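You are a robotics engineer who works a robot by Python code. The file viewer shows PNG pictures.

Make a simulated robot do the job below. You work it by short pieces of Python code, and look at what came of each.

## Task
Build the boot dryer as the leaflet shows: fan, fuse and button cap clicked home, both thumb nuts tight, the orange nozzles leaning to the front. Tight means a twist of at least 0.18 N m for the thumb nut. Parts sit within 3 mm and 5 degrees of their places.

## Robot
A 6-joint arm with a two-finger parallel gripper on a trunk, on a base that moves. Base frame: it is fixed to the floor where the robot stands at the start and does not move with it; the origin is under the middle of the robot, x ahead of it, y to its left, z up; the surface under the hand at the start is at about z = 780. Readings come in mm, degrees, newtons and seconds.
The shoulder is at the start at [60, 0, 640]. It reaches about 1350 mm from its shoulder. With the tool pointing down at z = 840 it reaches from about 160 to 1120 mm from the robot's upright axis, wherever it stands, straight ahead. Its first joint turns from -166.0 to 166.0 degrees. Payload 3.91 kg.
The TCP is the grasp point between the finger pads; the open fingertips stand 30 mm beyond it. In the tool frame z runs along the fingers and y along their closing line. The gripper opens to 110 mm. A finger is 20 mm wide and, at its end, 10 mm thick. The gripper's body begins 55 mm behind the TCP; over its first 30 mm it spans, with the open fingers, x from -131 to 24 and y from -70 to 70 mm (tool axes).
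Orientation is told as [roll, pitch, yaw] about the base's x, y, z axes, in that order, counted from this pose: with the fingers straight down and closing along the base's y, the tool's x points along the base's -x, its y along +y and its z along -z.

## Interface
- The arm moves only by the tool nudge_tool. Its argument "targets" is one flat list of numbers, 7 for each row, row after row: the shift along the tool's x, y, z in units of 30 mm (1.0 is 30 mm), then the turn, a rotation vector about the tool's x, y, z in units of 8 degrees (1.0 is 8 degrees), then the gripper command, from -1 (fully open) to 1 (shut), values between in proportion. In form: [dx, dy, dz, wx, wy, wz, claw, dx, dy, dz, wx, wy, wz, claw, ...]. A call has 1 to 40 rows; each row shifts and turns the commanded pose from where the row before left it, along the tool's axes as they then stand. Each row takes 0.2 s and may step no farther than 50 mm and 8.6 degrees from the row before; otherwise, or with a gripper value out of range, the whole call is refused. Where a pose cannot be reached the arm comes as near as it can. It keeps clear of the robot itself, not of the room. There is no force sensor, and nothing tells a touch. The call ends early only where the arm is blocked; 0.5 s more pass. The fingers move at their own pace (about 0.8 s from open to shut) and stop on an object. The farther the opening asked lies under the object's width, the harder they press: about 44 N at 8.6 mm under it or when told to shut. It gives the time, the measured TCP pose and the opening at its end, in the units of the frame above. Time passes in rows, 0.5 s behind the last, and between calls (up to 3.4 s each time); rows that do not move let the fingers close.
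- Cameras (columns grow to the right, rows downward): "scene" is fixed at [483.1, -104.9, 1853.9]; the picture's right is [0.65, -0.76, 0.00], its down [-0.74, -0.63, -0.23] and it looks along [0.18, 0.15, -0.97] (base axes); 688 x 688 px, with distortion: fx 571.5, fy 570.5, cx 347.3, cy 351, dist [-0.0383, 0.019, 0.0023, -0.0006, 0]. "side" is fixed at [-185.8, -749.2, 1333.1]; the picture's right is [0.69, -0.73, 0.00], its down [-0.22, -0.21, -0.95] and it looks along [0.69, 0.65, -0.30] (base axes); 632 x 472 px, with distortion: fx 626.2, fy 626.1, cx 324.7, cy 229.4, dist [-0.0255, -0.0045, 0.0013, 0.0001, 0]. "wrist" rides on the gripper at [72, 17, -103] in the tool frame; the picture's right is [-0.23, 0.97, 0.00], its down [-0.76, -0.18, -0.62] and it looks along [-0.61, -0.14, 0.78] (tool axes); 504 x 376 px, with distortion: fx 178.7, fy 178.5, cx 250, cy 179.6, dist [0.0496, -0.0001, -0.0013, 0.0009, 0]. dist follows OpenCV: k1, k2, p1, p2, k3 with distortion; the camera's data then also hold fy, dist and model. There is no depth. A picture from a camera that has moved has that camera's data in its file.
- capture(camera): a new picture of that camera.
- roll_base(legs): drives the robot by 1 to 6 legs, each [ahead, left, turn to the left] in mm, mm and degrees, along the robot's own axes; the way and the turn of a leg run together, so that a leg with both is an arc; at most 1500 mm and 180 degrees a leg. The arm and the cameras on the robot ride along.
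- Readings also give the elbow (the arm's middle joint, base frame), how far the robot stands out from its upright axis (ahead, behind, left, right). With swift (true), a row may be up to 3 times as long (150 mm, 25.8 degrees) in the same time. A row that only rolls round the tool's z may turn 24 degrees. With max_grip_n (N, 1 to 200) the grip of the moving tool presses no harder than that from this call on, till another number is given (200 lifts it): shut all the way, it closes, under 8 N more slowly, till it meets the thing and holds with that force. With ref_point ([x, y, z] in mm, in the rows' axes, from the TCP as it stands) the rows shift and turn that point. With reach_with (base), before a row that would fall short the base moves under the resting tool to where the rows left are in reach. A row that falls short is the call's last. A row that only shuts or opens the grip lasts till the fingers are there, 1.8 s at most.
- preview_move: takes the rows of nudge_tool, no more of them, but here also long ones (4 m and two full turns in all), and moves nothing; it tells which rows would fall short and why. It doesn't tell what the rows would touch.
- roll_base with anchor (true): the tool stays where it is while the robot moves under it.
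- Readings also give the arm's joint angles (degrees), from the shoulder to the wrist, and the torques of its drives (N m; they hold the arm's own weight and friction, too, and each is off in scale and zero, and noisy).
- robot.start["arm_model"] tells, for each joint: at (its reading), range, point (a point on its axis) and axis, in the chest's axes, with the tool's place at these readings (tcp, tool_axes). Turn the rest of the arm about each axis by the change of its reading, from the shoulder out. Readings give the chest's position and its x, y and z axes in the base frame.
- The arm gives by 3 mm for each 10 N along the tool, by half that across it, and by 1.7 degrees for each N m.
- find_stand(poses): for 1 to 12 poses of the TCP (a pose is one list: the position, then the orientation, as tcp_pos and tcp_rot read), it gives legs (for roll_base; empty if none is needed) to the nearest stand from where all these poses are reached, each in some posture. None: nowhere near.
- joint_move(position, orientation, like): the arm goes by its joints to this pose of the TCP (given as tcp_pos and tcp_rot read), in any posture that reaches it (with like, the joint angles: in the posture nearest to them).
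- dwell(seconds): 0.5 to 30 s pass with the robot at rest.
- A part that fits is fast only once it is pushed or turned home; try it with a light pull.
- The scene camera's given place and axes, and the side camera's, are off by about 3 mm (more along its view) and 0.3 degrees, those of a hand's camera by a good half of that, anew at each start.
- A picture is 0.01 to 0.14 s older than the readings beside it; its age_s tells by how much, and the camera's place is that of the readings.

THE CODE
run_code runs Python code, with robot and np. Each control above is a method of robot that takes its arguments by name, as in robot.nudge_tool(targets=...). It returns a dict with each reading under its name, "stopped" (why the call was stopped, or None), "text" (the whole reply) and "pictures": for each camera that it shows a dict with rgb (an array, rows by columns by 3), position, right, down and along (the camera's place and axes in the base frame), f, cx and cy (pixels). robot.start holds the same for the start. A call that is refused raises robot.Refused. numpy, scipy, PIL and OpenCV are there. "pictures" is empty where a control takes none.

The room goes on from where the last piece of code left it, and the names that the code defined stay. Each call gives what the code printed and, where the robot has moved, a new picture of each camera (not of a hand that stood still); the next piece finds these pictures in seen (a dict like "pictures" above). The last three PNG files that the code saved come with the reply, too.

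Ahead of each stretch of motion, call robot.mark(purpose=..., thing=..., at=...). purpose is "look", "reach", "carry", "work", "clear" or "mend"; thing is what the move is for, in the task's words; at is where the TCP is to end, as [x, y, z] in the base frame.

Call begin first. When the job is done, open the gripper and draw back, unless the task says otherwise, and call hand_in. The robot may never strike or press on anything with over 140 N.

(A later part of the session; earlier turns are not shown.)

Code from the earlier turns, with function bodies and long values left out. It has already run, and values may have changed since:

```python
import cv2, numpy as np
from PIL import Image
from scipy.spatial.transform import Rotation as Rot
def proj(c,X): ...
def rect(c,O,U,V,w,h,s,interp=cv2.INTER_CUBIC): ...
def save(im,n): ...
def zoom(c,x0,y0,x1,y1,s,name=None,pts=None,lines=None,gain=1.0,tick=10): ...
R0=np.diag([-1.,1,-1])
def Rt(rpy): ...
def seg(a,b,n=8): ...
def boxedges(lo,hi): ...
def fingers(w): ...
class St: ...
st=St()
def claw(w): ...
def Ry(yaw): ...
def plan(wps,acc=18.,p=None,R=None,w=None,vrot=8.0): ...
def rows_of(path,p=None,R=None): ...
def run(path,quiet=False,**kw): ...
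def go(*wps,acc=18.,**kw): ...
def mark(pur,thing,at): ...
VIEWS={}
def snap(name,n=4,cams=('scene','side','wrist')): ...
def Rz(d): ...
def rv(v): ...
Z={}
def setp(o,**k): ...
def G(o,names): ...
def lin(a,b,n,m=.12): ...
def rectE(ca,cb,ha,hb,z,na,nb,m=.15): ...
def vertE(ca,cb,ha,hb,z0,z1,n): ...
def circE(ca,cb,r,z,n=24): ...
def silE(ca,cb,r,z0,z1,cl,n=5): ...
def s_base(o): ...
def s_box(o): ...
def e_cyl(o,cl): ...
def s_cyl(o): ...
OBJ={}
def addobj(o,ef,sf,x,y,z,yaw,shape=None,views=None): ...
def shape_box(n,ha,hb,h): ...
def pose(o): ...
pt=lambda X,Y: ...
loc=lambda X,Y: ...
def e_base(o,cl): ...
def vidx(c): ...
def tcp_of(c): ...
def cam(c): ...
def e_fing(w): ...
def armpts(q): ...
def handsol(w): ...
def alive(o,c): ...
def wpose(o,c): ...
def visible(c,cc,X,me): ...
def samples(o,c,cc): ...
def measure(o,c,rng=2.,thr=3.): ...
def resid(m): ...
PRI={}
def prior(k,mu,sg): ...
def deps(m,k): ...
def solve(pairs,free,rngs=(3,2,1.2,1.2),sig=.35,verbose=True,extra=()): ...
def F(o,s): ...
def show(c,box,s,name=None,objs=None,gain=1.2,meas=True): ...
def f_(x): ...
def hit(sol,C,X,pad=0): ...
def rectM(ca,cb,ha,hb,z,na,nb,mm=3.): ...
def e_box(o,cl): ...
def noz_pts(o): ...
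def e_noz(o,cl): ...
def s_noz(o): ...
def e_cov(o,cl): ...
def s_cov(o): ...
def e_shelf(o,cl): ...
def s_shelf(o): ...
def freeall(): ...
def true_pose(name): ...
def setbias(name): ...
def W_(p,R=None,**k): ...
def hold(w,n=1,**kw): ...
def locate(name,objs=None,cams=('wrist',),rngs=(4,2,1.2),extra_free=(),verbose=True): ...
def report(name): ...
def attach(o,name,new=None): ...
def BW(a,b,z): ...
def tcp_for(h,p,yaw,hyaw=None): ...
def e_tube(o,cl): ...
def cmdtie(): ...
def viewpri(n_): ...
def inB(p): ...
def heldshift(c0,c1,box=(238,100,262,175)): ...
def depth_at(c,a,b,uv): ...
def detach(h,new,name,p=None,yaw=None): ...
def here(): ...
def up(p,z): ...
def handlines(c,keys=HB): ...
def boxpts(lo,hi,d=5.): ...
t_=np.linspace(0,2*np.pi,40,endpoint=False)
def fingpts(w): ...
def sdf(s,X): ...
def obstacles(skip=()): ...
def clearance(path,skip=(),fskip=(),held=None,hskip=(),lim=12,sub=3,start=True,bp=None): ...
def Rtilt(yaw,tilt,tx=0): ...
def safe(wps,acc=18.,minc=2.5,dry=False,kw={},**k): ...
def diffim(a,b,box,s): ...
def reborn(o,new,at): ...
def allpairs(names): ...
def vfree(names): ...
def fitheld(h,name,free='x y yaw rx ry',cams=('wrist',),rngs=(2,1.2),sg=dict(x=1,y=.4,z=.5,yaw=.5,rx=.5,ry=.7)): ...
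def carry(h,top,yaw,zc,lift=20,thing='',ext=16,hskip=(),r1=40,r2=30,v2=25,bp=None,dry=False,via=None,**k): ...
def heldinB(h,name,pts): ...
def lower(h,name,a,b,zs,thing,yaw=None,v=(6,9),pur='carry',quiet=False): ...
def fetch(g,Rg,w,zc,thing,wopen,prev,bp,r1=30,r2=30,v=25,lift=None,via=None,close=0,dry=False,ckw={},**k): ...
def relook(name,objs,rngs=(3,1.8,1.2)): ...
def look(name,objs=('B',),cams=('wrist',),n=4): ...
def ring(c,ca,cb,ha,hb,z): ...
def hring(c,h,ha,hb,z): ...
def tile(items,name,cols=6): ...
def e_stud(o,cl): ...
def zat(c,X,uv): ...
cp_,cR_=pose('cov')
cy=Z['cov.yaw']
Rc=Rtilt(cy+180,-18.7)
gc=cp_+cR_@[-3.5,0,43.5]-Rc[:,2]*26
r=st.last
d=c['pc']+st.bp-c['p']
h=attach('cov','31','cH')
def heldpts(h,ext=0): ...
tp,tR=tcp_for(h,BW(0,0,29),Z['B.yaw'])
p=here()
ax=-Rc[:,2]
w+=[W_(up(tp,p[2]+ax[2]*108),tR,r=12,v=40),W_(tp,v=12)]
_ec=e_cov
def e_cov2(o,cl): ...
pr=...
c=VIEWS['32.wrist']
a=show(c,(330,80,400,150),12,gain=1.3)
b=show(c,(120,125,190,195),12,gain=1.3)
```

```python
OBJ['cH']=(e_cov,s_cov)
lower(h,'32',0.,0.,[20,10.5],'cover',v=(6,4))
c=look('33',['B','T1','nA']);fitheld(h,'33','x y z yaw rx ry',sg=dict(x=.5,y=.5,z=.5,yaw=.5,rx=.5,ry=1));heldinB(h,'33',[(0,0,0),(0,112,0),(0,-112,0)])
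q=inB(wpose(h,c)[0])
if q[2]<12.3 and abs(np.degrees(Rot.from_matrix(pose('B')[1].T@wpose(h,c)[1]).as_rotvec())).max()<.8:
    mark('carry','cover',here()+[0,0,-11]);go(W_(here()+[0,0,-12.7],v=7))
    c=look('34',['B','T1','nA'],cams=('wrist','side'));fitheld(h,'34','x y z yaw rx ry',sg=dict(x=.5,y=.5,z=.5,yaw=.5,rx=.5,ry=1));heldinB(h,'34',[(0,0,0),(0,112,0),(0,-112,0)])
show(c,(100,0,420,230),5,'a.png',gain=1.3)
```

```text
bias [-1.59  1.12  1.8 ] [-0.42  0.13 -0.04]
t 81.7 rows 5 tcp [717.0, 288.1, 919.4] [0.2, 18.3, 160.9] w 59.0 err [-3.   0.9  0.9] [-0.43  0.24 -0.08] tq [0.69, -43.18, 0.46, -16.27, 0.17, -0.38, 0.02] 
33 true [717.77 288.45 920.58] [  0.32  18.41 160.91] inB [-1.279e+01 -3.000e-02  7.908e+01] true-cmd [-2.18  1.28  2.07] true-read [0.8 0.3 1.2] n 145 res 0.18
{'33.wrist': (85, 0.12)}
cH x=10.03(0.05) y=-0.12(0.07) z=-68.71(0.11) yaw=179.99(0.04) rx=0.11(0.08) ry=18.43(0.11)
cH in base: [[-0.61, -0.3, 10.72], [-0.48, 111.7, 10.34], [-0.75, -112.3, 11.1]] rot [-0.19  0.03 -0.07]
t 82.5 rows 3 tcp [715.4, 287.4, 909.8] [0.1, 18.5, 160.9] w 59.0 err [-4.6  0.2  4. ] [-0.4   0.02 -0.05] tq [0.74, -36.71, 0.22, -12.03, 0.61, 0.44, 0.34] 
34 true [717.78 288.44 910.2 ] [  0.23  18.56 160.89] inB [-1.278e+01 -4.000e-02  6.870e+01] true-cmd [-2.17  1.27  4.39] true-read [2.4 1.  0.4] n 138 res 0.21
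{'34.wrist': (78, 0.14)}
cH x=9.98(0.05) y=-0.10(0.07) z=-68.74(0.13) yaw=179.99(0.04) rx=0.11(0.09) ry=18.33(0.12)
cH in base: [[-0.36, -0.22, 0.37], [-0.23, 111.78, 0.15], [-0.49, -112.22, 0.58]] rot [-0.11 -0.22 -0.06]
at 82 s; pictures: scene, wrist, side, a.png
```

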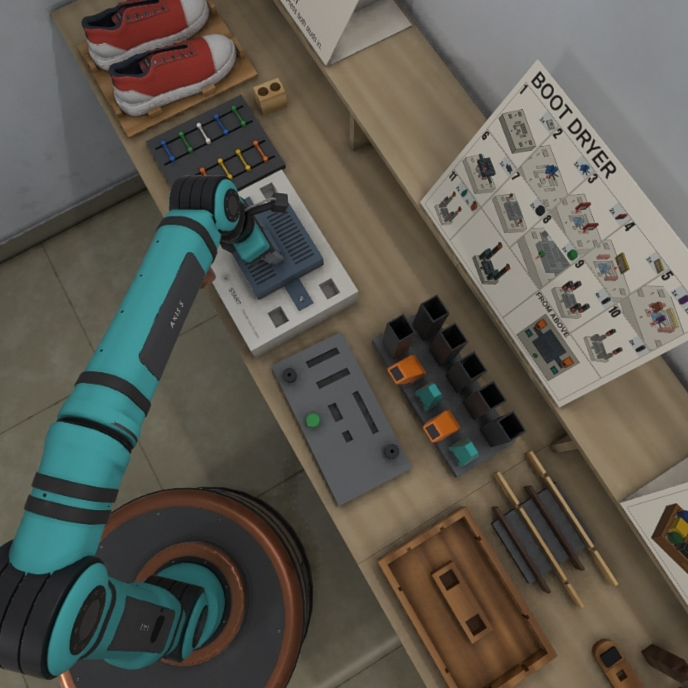

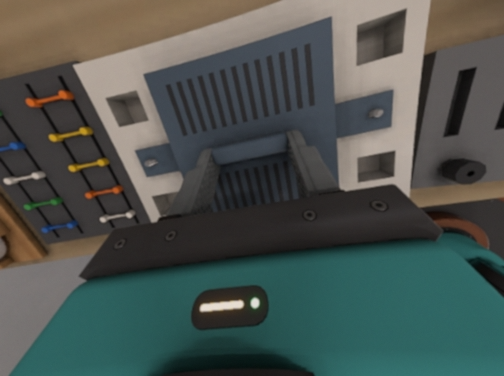

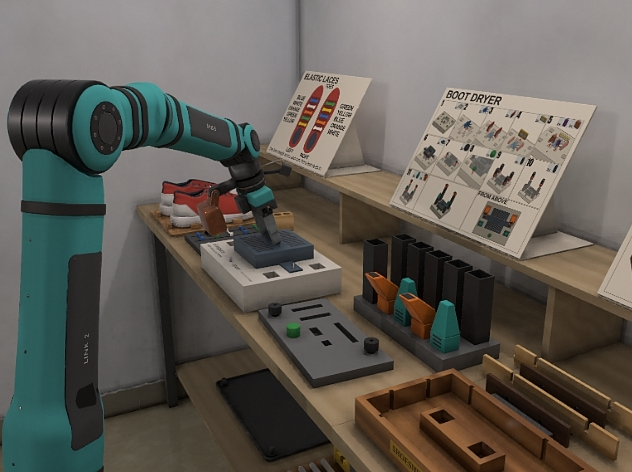

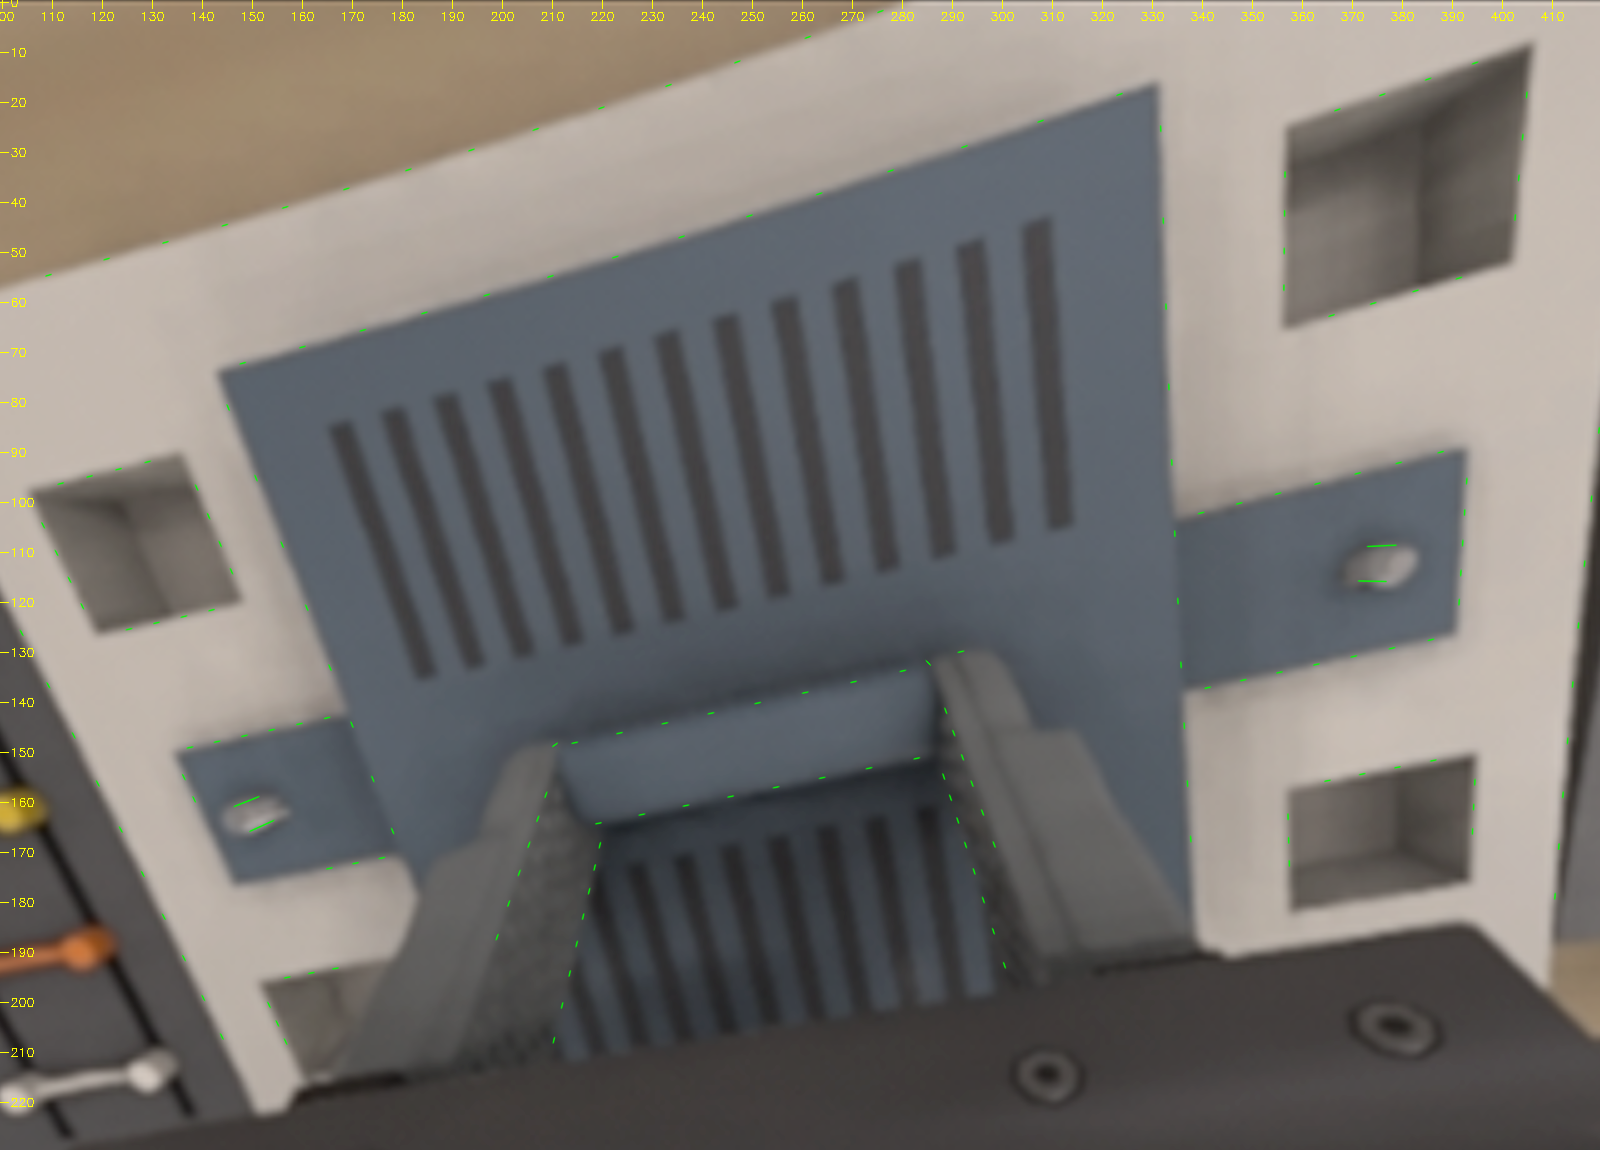

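```python
detach('cH','cB','34',p=BW(-.3,-.2,.1),yaw=Z['B.yaw'])
def e_nut(o,cl):
    r,h=G('nut','r h');t=np.radians(np.arange(11)*36+18);V=np.c_[np.cos(t),np.sin(t),0*t]*r/np.cos(np.radians(18))
    return [lin(V[i],V[i+1],3,.25) for i in range(10)]+silE(0,0,r+.45,-h,0,cl,4)+circE(0,0,Z['nut.hr'],0,12)
setp('nut',r=12.7,hr=3.1)
for o,n_ in(('nA','9'),('nB','17')):
    c=VIEWS[n_+'.wrist'];p=pose(o)[0];im=rect(cam(c),p+[20,20,0],(0,-1,0),(-1,0,0),40,40,14);save(im,o+'.png')
    OBJ[o]=(e_nut,s_cyl);best=[]
    vs=[VIEWS[k+'.wrist'] for k in(('7','8','9','14') if o=='nA' else('1','17','21','8'))]
    for y in range(0,36,3):
        Z[o+'.yaw']=y;r=np.concatenate([resid(m) for m in(measure(o,c,2.) for c in vs) if m]);best.append((np.exp(-.5*(r/.4)**2).sum().round(1),y))
    print(o,best);Z[o+'.yaw']=max(best)[1]
solve([(o,VIEWS[k+'.wrist']) for o,ks in(('nA',('7','8','9','14','34','1')),('nB',('1','17','21','8','14'))) for k in ks],F('nA','x y z yaw')+F('nB','x y z yaw')+F('nut','r hr'),rngs=(1.5,1.2))
save(np.hstack([np.array(Image.open(o+'.png')) for o in('nA','nB')]),'a.png')
def oring(c,o,r,z):
    p,R=wpose(o,c);return proj(cam(c),np.c_[r*np.cos(t_),r*np.sin(t_),0*t_+z][list(range(40))+[0]]@R.T+p)
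ims=[]
for o,n_,r,s in(('nA','34.wrist',32,8),('nB','8.wrist',32,8),('nB','3.side',16,16)):
    c=VIEWS[n_];u=proj(cam(c),pose(o)[0]-[0,0,10])[0];x0,y0=int(u[0]-r),int(u[1]-r)
    ims.append(np.vstack([zoom(c,x0,y0,x0+2*r,y0+2*r,s,gain=2),zoom(c,x0,y0,x0+2*r,y0+2*r,s,gain=2,lines=[oring(c,o,13,0),oring(c,o,13,-16),oring(c,o,8,-22)])]))
save(np.hstack(ims),'b.png')
```

```text
nA [(np.float64(51.7), 0), (np.float64(54.6), 3), (np.float64(58.2), 6), (np.float64(58.9), 9), (np.float64(59.7), 12), (np.float64(58.1), 15), (np.float64(52.3), 18), (np.float64(50.5), 21), (np.float64(48.5), 24), (np.float64(45.0), 27), (np.float64(45.6), 30), (np.float64(50.4), 33)]
nB [(np.float64(89.8), 0), (np.float64(93.1), 3), (np.float64(93.8), 6), (np.float64(94.8), 9), (np.float64(96.2), 12), (np.float64(96.7), 15), (np.float64(94.7), 18), (np.float64(92.2), 21), (np.float64(92.5), 24), (np.float64(91.4), 27), (np.float64(91.6), 30), (np.float64(91.8), 33)]
{'7.wrist': (41, 0.4), '8.wrist': (70, 0.32), '9.wrist': (46, 0.33), '14.wrist': (74, 0.43), '34.wrist': (49, 0.51), '1.wrist': (40, 0.39), '17.wrist': (30, 0.97), '21.wrist': (50, 0.21)}
nA x=572.89(0.03) y=105.76(0.03) z=819.82(0.07) yaw=10.86(0.91)
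nB x=588.09(0.05) y=-128.47(0.04) z=819.76(0.08) yaw=11.81(1.21)
nut r=12.78(0.02) hr=3.20(0.03)
at 82 s; pictures: nB.png, a.png, b.png
```

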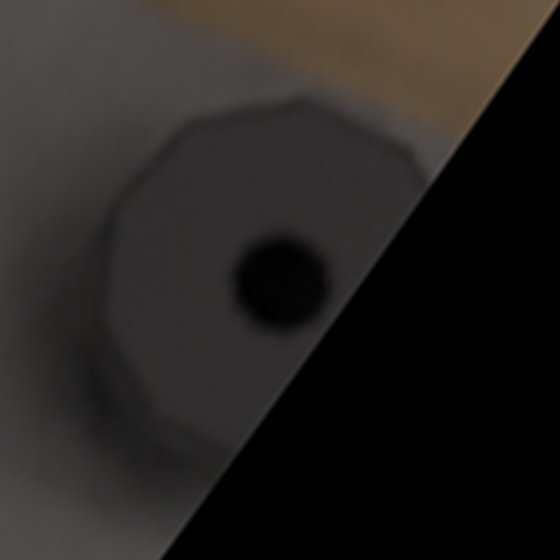

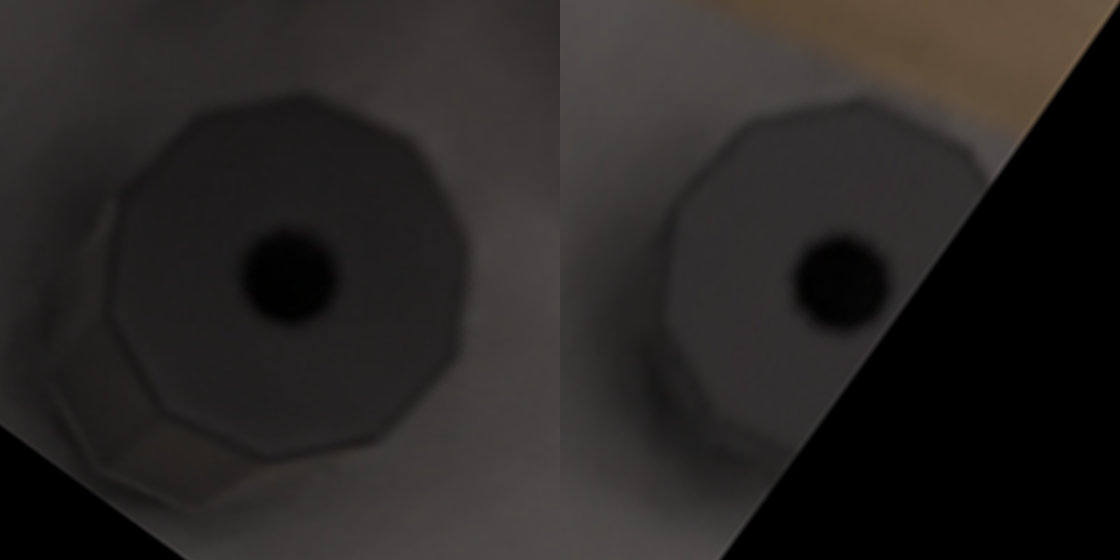

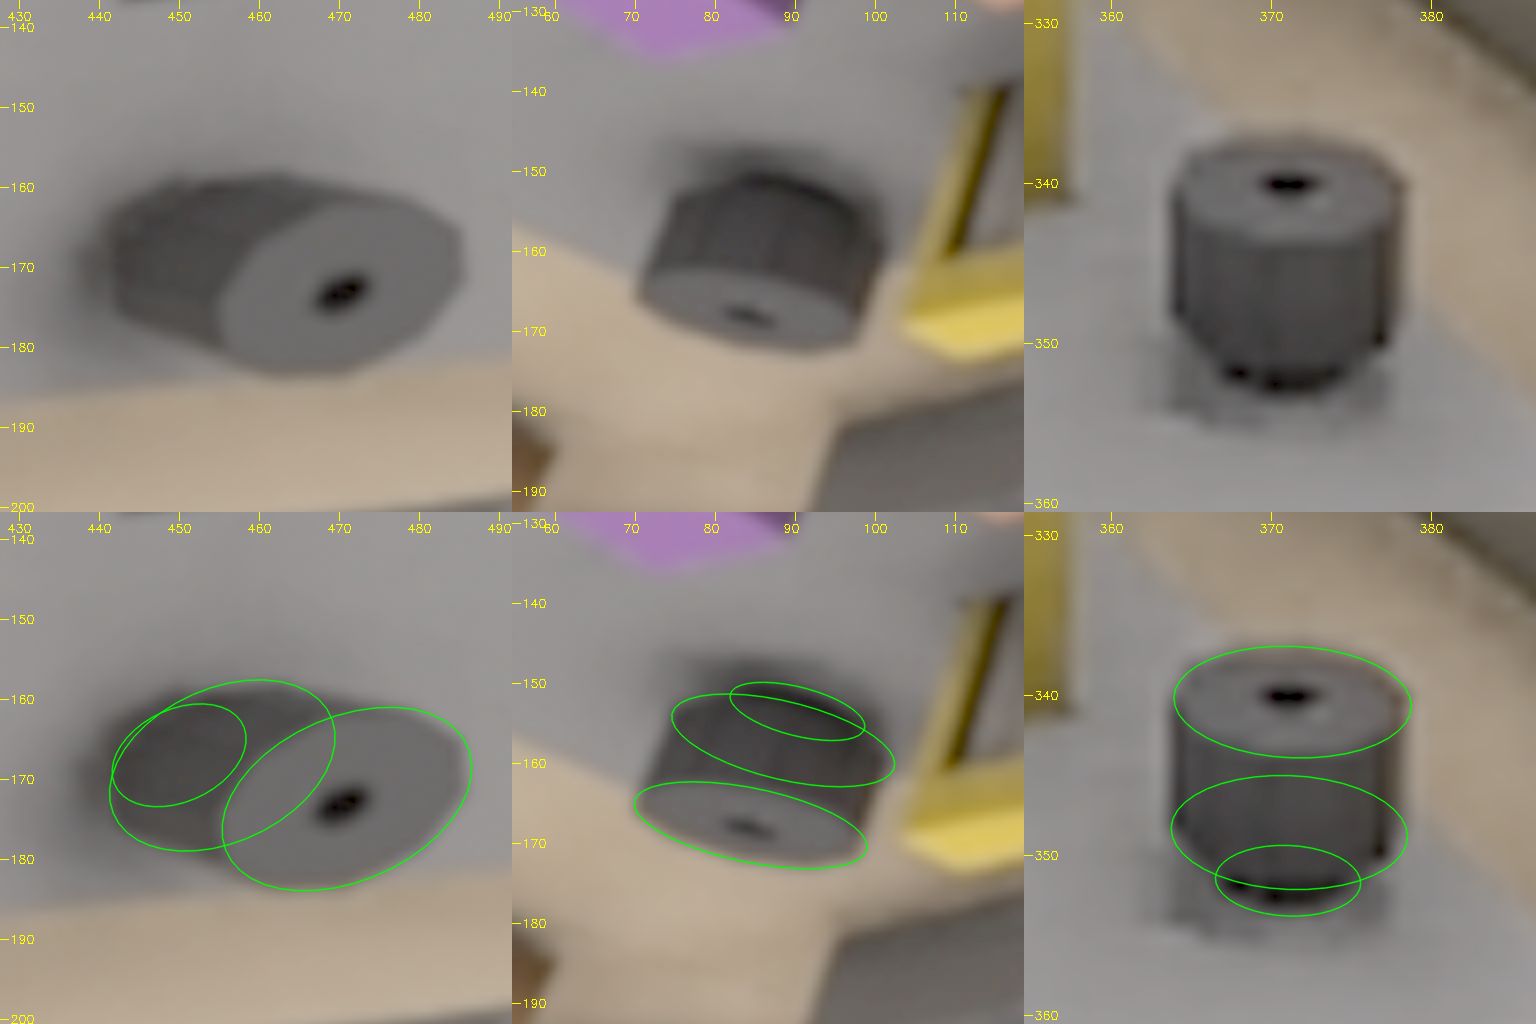

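```python
setp('nA',yaw=12.5);setp('nB',yaw=12.8);BO=['B','cB']
st.bR=rv((-.2,.08,-.03))
Rg=Ry(174.5);g=pose('nA')[0]+[0,0,17]
fetch(g,Rg,42,945,'thumb nut',74,'cover',(-2.2,.6,2.1),lift=-Rc[:,2]*14,ckw=dict(max_grip_n=20))
c=look('35',['T1','B','cB','T2','cap','o2','t6'])
h=attach('nA','35','nAH');fitheld(h,'35','x y z')
a=show(c,(190,100,310,220),7,gain=2)
setp(h,yaw=Z[h+'.yaw'],rx=0,ry=0);print(G(h,'x y z yaw'))
def tcp_hand(h,p,Rh): return np.array(p)-Rh@R0@pose(h)[0]
sl=BW(0,112,0);Rh=Ry(190);tp=tcp_hand(h,sl+[0,0,16+22+6],Rh);p=here()
w=[W_(p+[0,0,10],v=14),W_(up(p,945),r=55)];st.bp=np.array([-2.4,.8,1.6]);w+=[W_(up(tp,945),Rh,r=22),W_(tp,v=18)]
mark('carry','thumb nut',tp);safe(w,held=heldpts(h,6),hskip=('T1',))
c=look('36',BO,cams=('wrist','side'));fitheld(h,'36','x y');heldinB(h,'36',[(0,0,0),(0,0,-22)])
save(np.hstack([a,show(c,(190,100,310,220),7,gain=1.6)]),'a.png')
```

```text
clear {('fing', 'cB'): (5.4, 0), ('fing', 'nA'): (7.9, 10), ('fing', 'T1'): (8.9, 11)} 12
t 85.9 rows 12 tcp [571.0, 106.4, 837.0] [0.0, -0.1, 174.7] w 42.3 err [-4.1  1.2  2.3] [-0.19  0.18  0.17] tq [0.76, -24.46, 0.88, -14.18, 0.24, -0.05, -0.01] 
t 88.1 rows 1 tcp [571.9, 107.1, 838.1] [0.1, -0.2, 174.7] w 24.5 err [-3.2  1.9  3.4] [-0.28  0.29  0.17] tq [-0.17, -24.08, -0.09, -13.37, 0.38, 0.05, 0.06] 
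35 true [572.82 106.17 837.44] [ 1.400e-01 -1.400e-01  1.746e+02] inB [ -90.09 -219.72   -4.05] true-cmd [-2.27  1.    2.72] true-read [ 0.9 -0.9 -0.7] n 80 res 0.23
nAH in hand [ -0.15   0.35 -17.63] -162.1 [ 0.09 -0.18  0.  ]
{'35.wrist': (27, 0.22)}
nAH x=0.48(0.29) y=0.08(0.12) z=-17.71(0.44)
[np.float64(0.4792902032535522), np.float64(0.08210788173095993), np.float64(-17.706626004392486), -162.1004547097596]
clear {('held', 'B'): (5.0, 13), ('held', 'sL'): (7.4, 13), ('fing', 'T1'): (11.2, 0), ('held', 'cB'): (11.5, 8)}
t 92.1 rows 14 tcp [768.1, 390.4, 902.3] [0.1, -0.1, -169.9] w 24.5 err [-1.3  0.9  0.7] [-0.32  0.16  0.07] tq [1.58, -56.64, -0.43, -15.88, 0.27, 0.08, 0.11] 
36 true [768.05 391.36 902.08] [ 2.9000e-01 -7.0000e-02 -1.6989e+02] inB [  1.03 113.66  60.58] true-cmd [-1.34  1.87  0.48] true-read [-0.1  1.  -0.2] n 76 res 0.19
{'36.wrist': (25, 0.24)}
nAH x=0.38(0.12) y=-0.06(0.15)
nAH in base: [[0.7, 113.44, 42.88], [0.73, 113.32, 20.88]] rot [-3.000e-01  4.000e-02  4.711e+01]
at 92 s; pictures: scene, wrist, side, a.png
```

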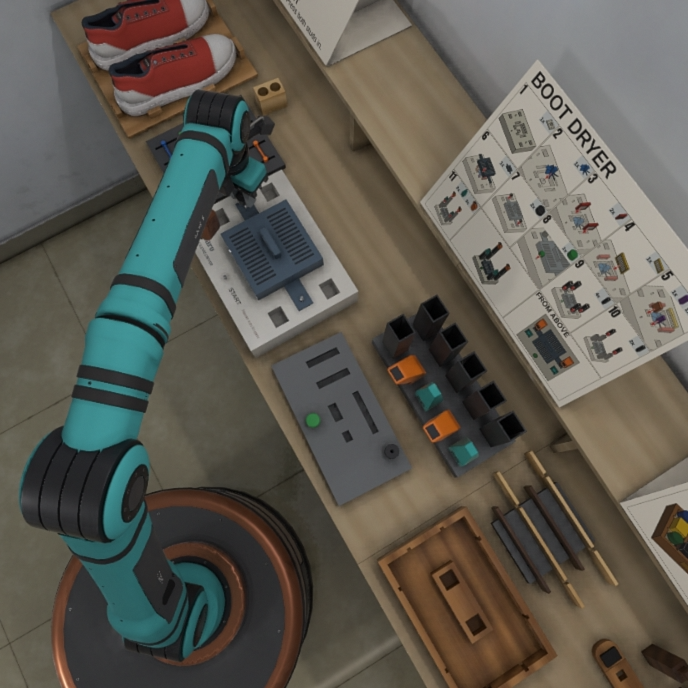

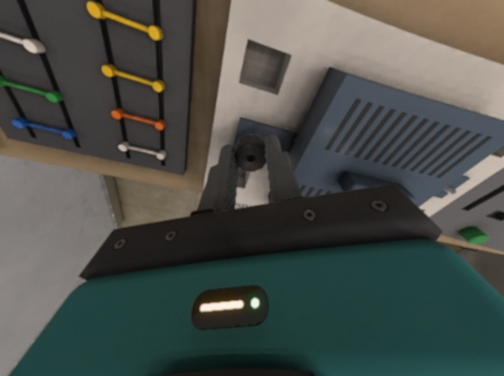

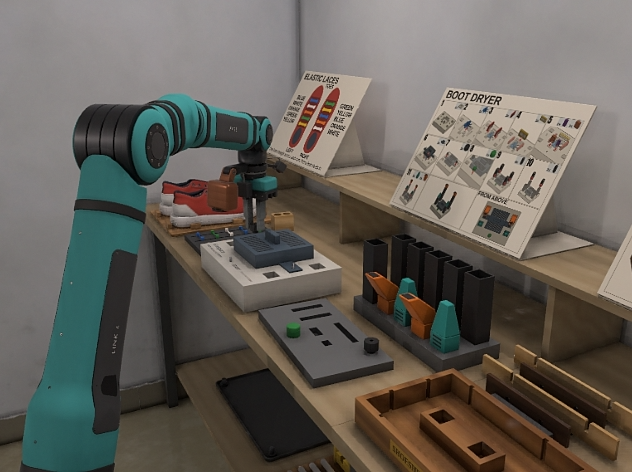

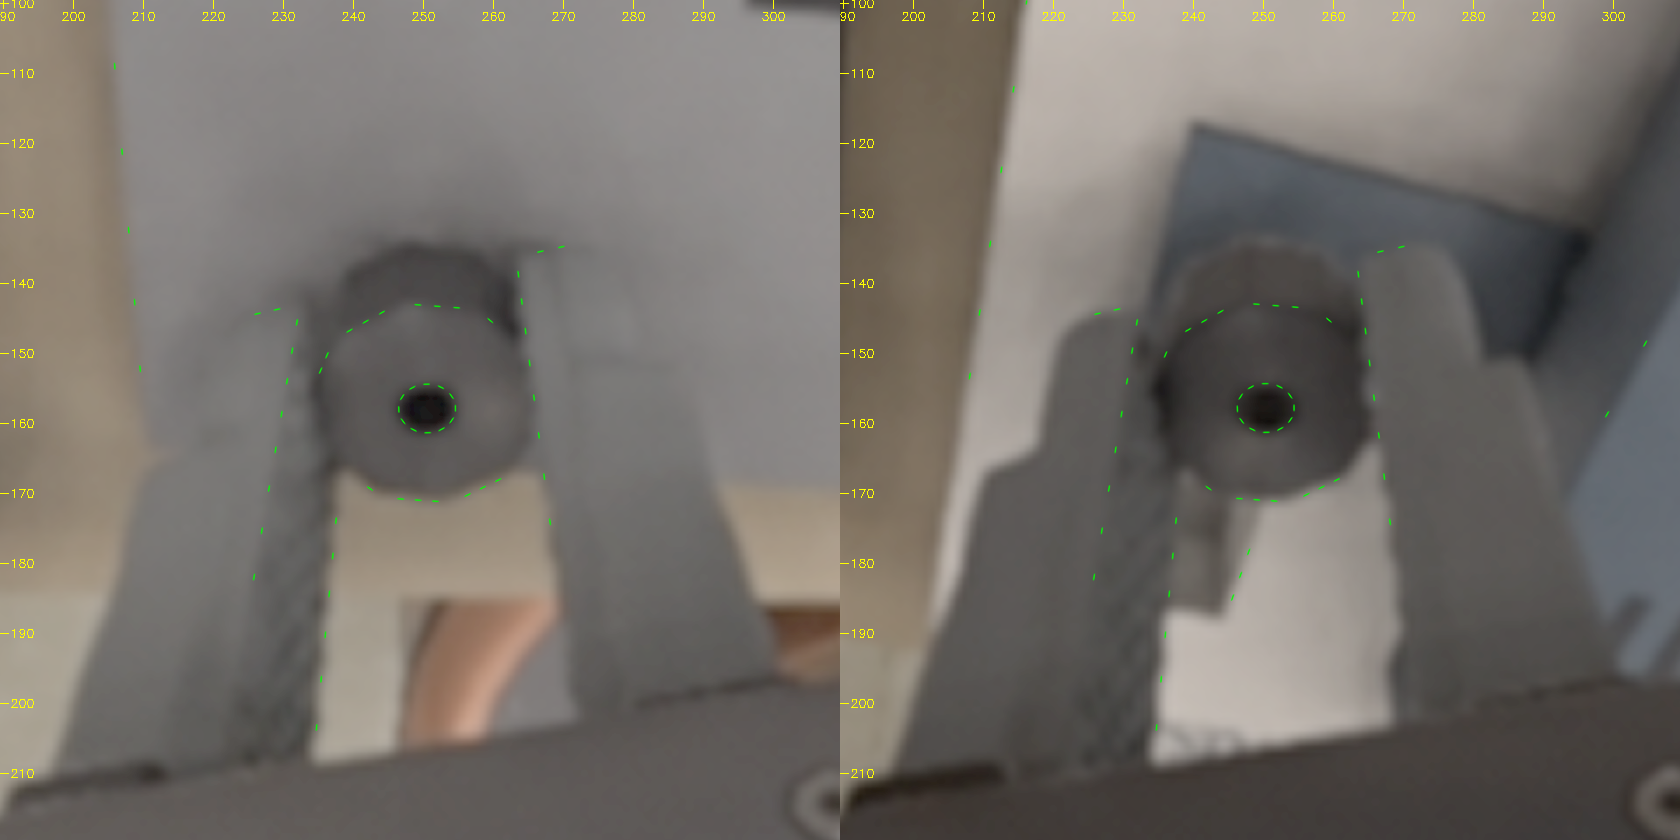

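```python
setbias('36');Rh=Ry(190);sl=BW(0,112,0)
mark('carry','thumb nut',tcp_hand(h,sl+[0,0,33],Rh))
go(W_(tcp_hand(h,sl+[0,0,22+18],Rh),Rh,v=2.5),W_(tcp_hand(h,sl+[0,0,22+10],Rh),v=4))
c=look('37',BO);fitheld(h,'37','x y z');heldinB(h,'37',[(0,0,0),(0,0,-22)])
```

```text
bias [-1.34  1.87  0.48] [-0.5   0.1   0.08]
t 93.3 rows 4 tcp [766.3, 390.3, 892.1] [-0.5, 0.0, -169.9] w 24.5 err [-2.   2.   1.4] [-0.01  0.18  0.18] tq [1.72, -56.78, -0.3, -15.16, 0.2, 0.42, 0.1] 
37 true [766.66 389.65 891.68] [-3.700e-01  3.000e-02 -1.699e+02] inB [  0.28 111.59  50.18] true-cmd [-1.6   1.38  0.95] true-read [ 0.4 -0.7 -0.4] n 66 res 0.17
{'37.wrist': (27, 0.41)}
nAH x=0.39(0.31) y=-0.12(0.17) z=-17.77(0.45)
nAH in base: [[-0.17, 111.61, 32.41], [-0.23, 111.74, 10.41]] rot [3.800e-01 1.000e-02 4.711e+01]
at 93 s; pictures: scene, wrist, side
```

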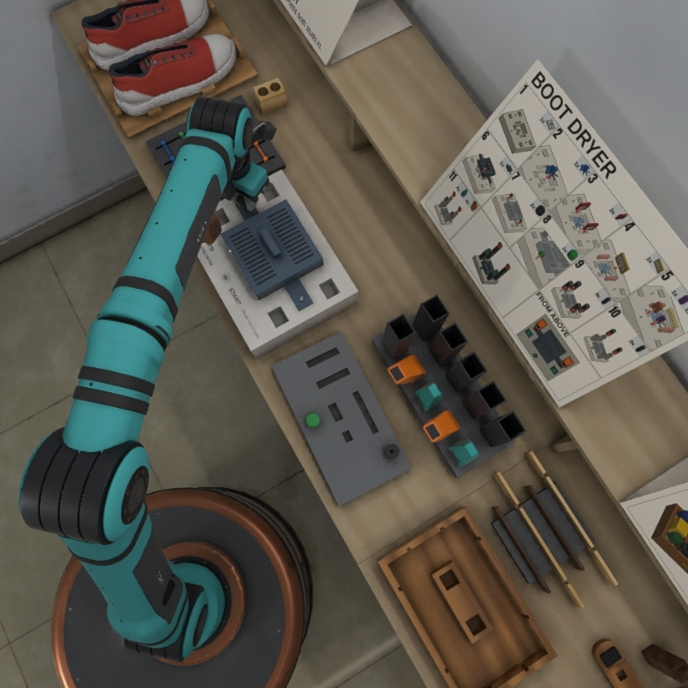

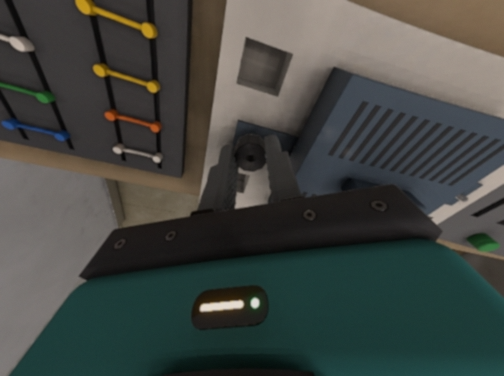

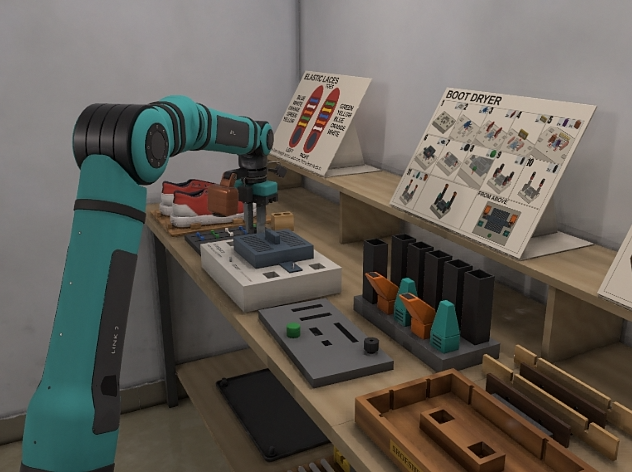

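```python
st.bp=np.array([-1.6,1.45,1.]);st.bR=rv((-.2,.12,.1))
mark('carry','thumb nut',tcp_hand(h,sl+[0,0,27],Rh))
go(W_(tcp_hand(h,sl+[0,0,22+3.5],Rh),Rh,v=3))
c=look('38',BO);fitheld(h,'38','x y z');heldinB(h,'38',[(0,0,0),(0,0,-22)])
```

```text
t 94.1 rows 3 tcp [767.1, 390.2, 887.6] [-0.3, 0.2, -169.9] w 24.5 err [-1.4  1.6  3.8] [ 0.13 -0.03  0.2 ] tq [1.18, -50.87, 0.15, -13.14, 0.15, 0.27, 0.0] 
38 true [766.8  390.2  887.79] [-1.5000e-01  1.5000e-01 -1.6987e+02] inB [  0.23 112.16  46.29] true-cmd [-1.74  1.58  4.02] true-read [-0.3  0.   0.2] n 66 res 0.20
{'38.wrist': (26, 0.35)}
nAH x=0.28(0.31) y=-0.17(0.19) z=-17.82(0.45)
nAH in base: [[-0.09, 112.24, 28.48], [-0.07, 112.32, 6.48]] rot [ 0.17 -0.14 47.14]
at 94 s; pictures: scene, wrist, side
```

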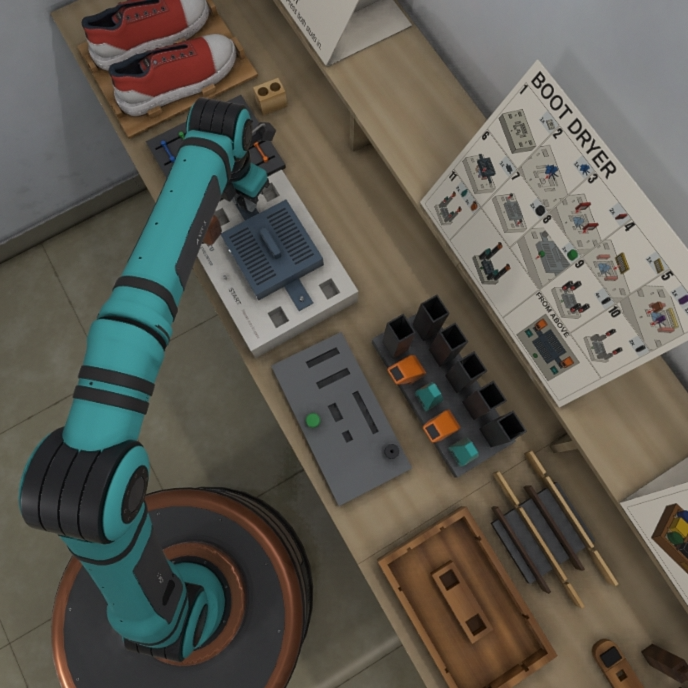

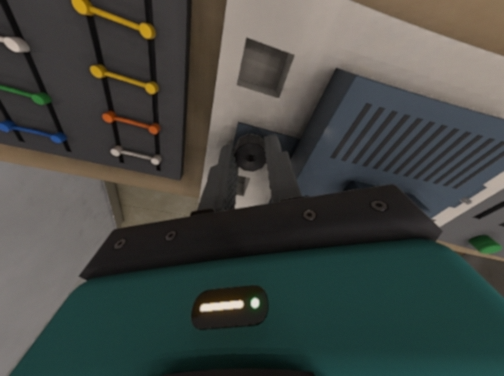

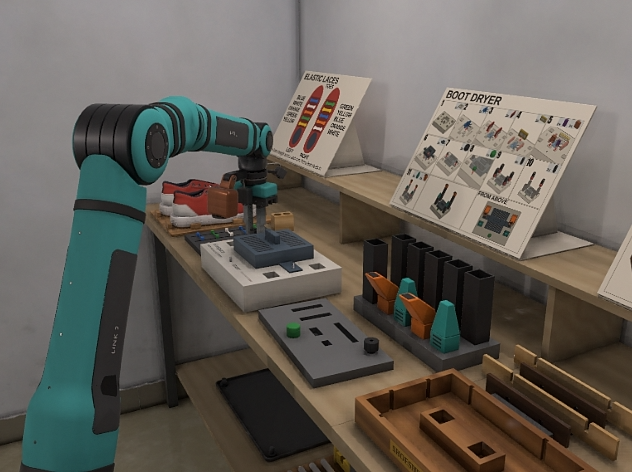

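```python
def rollpath(deg,step=20,dz=0.,w=None):
    n=max(int(np.ceil(abs(deg)/step))+1,1) if abs(deg)>step else 1
    wt=np.ones(n)
    if n>2:wt[0]=wt[-1]=.5
    wt=np.cumsum(wt)/wt.sum();return [(st.p.copy(),st.R@Rz(deg*f),st.w if w is None else w) for f in wt]
def roll(deg,step=20,w=None,**kw):
    path=rollpath(deg,step,w=w);T=np.array(rows_of(path)).reshape(-1,7);T[:,:5]=0
    r=robot.nudge_tool(targets=[float(x) for x in T.ravel()],**kw);st.last=r;st.R=path[-1][1];st.w=path[-1][2]
    er=np.degrees(Rot.from_matrix(Rt(r['tcp_rot'])@st.R.T).as_rotvec())
    print('t',r['time_s'],'tcp',r['tcp_pos'],r['tcp_rot'],'w',r['width'],'err',(np.array(r['tcp_pos'])-st.p).round(1),er.round(2),'j7',r['joint angles'][6],'tq',r['joint torques'],r['stopped'] or '')
    if r['stopped']:print(r['text']);raise RuntimeError('stopped')
    return r
def nutlook(name,h,objs=None):
    c=look(name,objs or BO);p,R=tcp_of(c);lag=np.degrees(Rot.from_matrix(R@c['Rc'].T).as_rotvec())
    y0=Z[h+'.yaw'];sc_=[]
    for d in range(-18,18,3):
        Z[h+'.yaw']=y0+d;m=measure(h,c,1.5,thr=1.5);sc_.append(round(float(np.exp(-.5*(resid(m)/.4)**2).sum()),1) if m else 0)
    Z[h+'.yaw']=y0
    print('   lag',lag.round(2),'nut top',inB(wpose(h,c)[0]).round(2),'slip best',range(-18,18,3)[int(np.argmax(sc_))]);return c
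def nutpics(names,fn='a.png'): save(np.hstack([zoom(VIEWS[n_+'.wrist'],226,126,276,180,8,gain=2) for n_ in names]),fn)
print(clearance(rollpath(330),fskip=(),lim=15))
mark('work','thumb nut',here())
roll(120);nutlook('39',h);nutpics(['38','39'])
```

```text
{('fing', 'B'): (-2.5, 10), ('fing', 'sL'): (-2.0, 9), ('fing', 'cB'): (10.7, 0)}
t 96.0 tcp [767.3, 390.5, 887.2] [-0.1, 0.0, 70.0] w 24.5 err [-1.2  1.9  3.4] [-0.23  0.03  0.1 ] j7 -41.1 tq [1.19, -51.66, 0.4, -11.96, 0.13, 0.75, 0.01] 
39 true [766.59 389.82 887.84] [ 0.000e+00 -6.000e-02  7.039e+01] inB [  0.15 111.73  46.35] true-cmd [-1.95  1.2   4.08] true-read [-0.7 -0.7  0.6] n 75 res 0.10
   lag [-0.15  0.1   0.49] nut top [  0.33 112.03  28.53] slip best -9
at 96 s; pictures: scene, wrist, side, a.png
```

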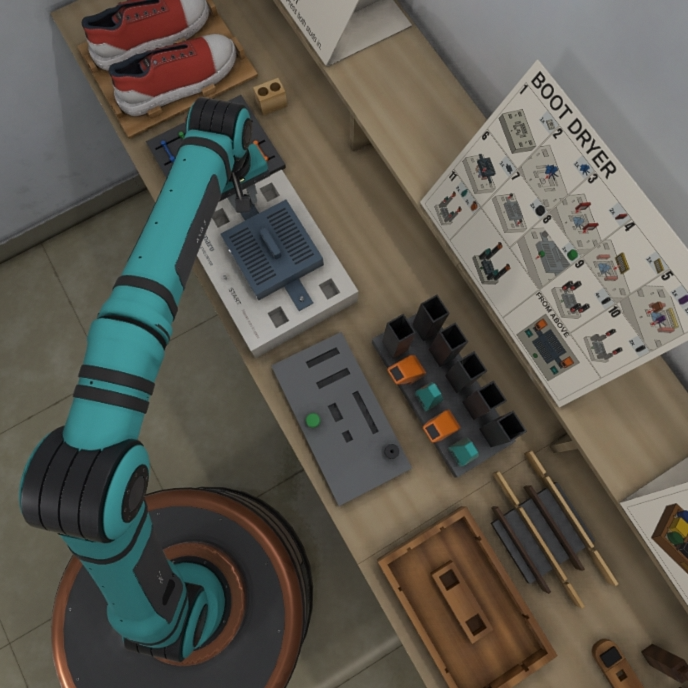

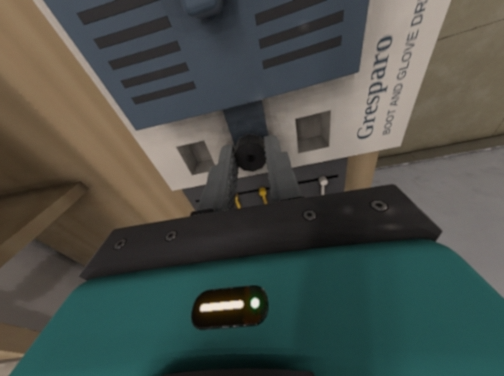

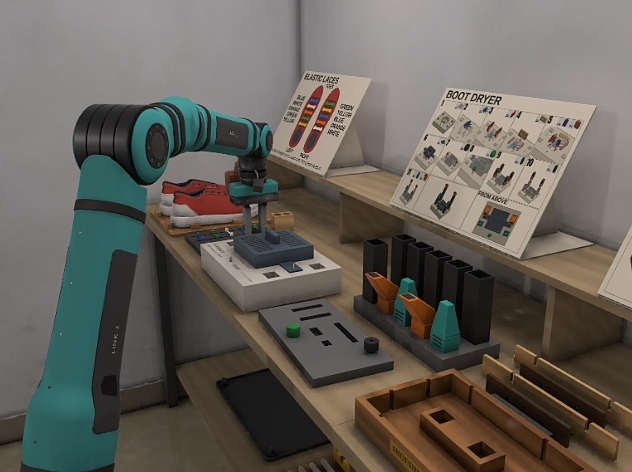

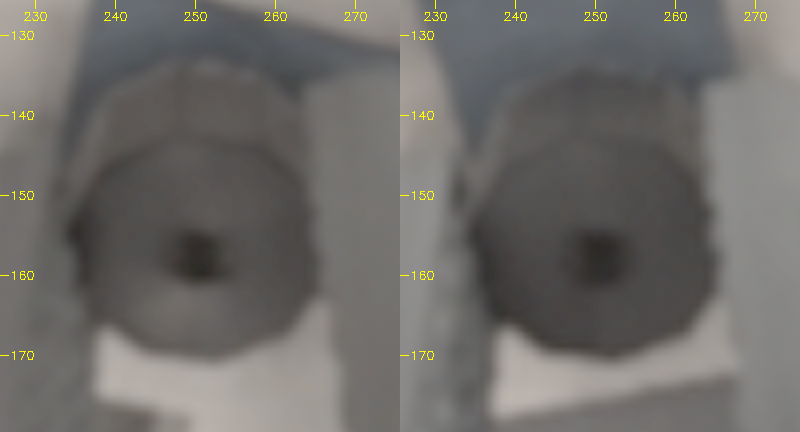

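```python
clearance.w=24.5
roll(110);nutlook('40',h);nutpics(['38','39','40'])
```

```text
t 97.8 tcp [765.6, 389.2, 887.7] [0.2, 0.0, -39.9] w 24.5 err [-2.9  0.6  3.9] [-0.05 -0.01  0.2 ] j7 68.8 tq [2.25, -52.65, 0.33, -11.85, -0.05, 0.91, 0.02] 
40 true [766.78 389.86 886.62] [ 3.000e-02  4.300e-01 -3.952e+01] inB [  0.33 111.83  45.12] true-cmd [-1.75  1.23  2.85] true-read [ 1.2  0.7 -1.1] n 77 res 0.33
   lag [0.09 0.43 0.58] nut top [  0.41 111.62  27.3 ] slip best -6
at 98 s; pictures: scene, wrist, side, a.png
```

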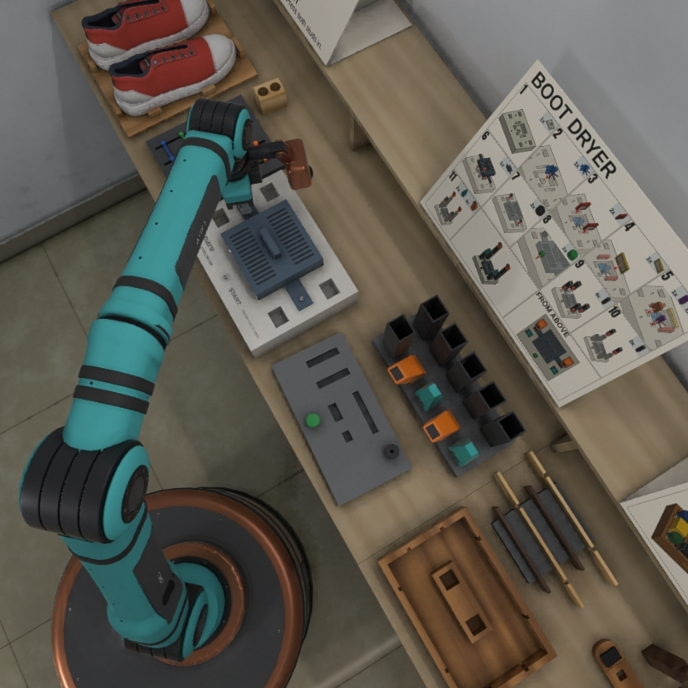

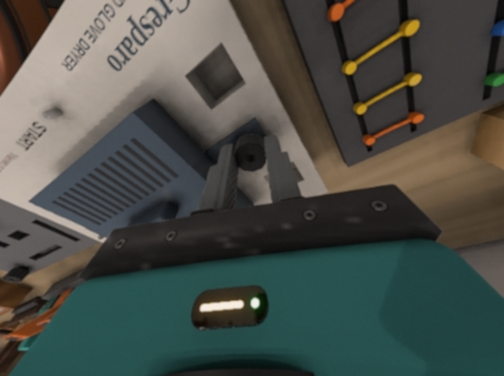

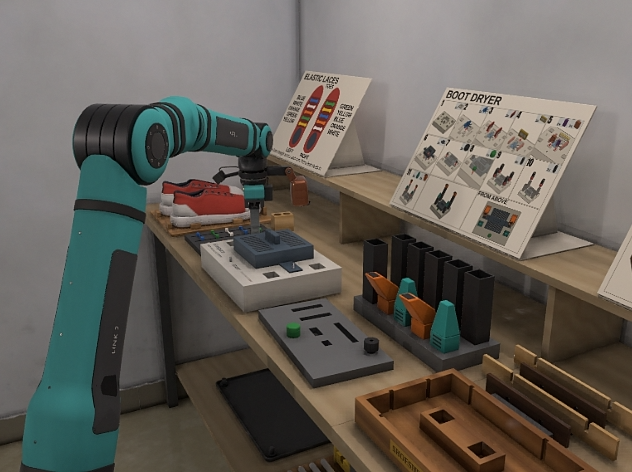

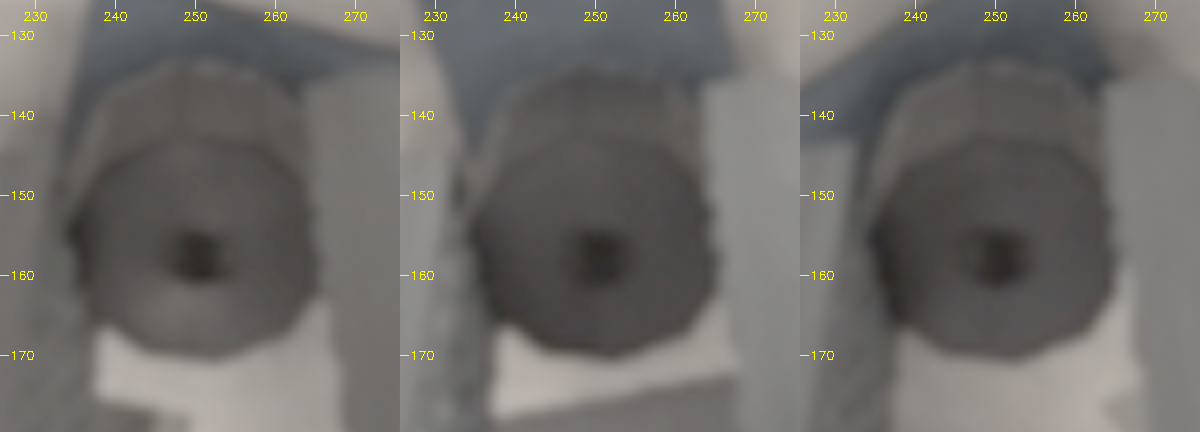

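```python
roll(98);nutlook('41',h);nutpics(['38','39','40','41'])
show(VIEWS['41.wrist'],(0,0,504,230),3.4,'b.png',gain=1.5)
```

```text
t 99.4 tcp [765.3, 389.2, 887.3] [0.0, 0.2, -137.9] w 24.5 err [-3.2  0.6  3.5] [-0.07 -0.03  0.2 ] j7 166.9 tq [1.92, -52.03, 0.62, -13.69, 0.15, 0.1, 0.13] 
41 true [766.87 390.3  887.28] [-1.000e-02  1.900e-01 -1.377e+02] inB [  0.27 112.28  45.78] true-cmd [-1.66  1.67  3.51] true-read [ 1.6  1.1 -0. ] n 75 res 0.21
   lag [-0.06 -0.02  0.4 ] nut top [  0.   112.16  27.96] slip best -3
at 99 s; pictures: scene, wrist, side, a.png, b.png
```

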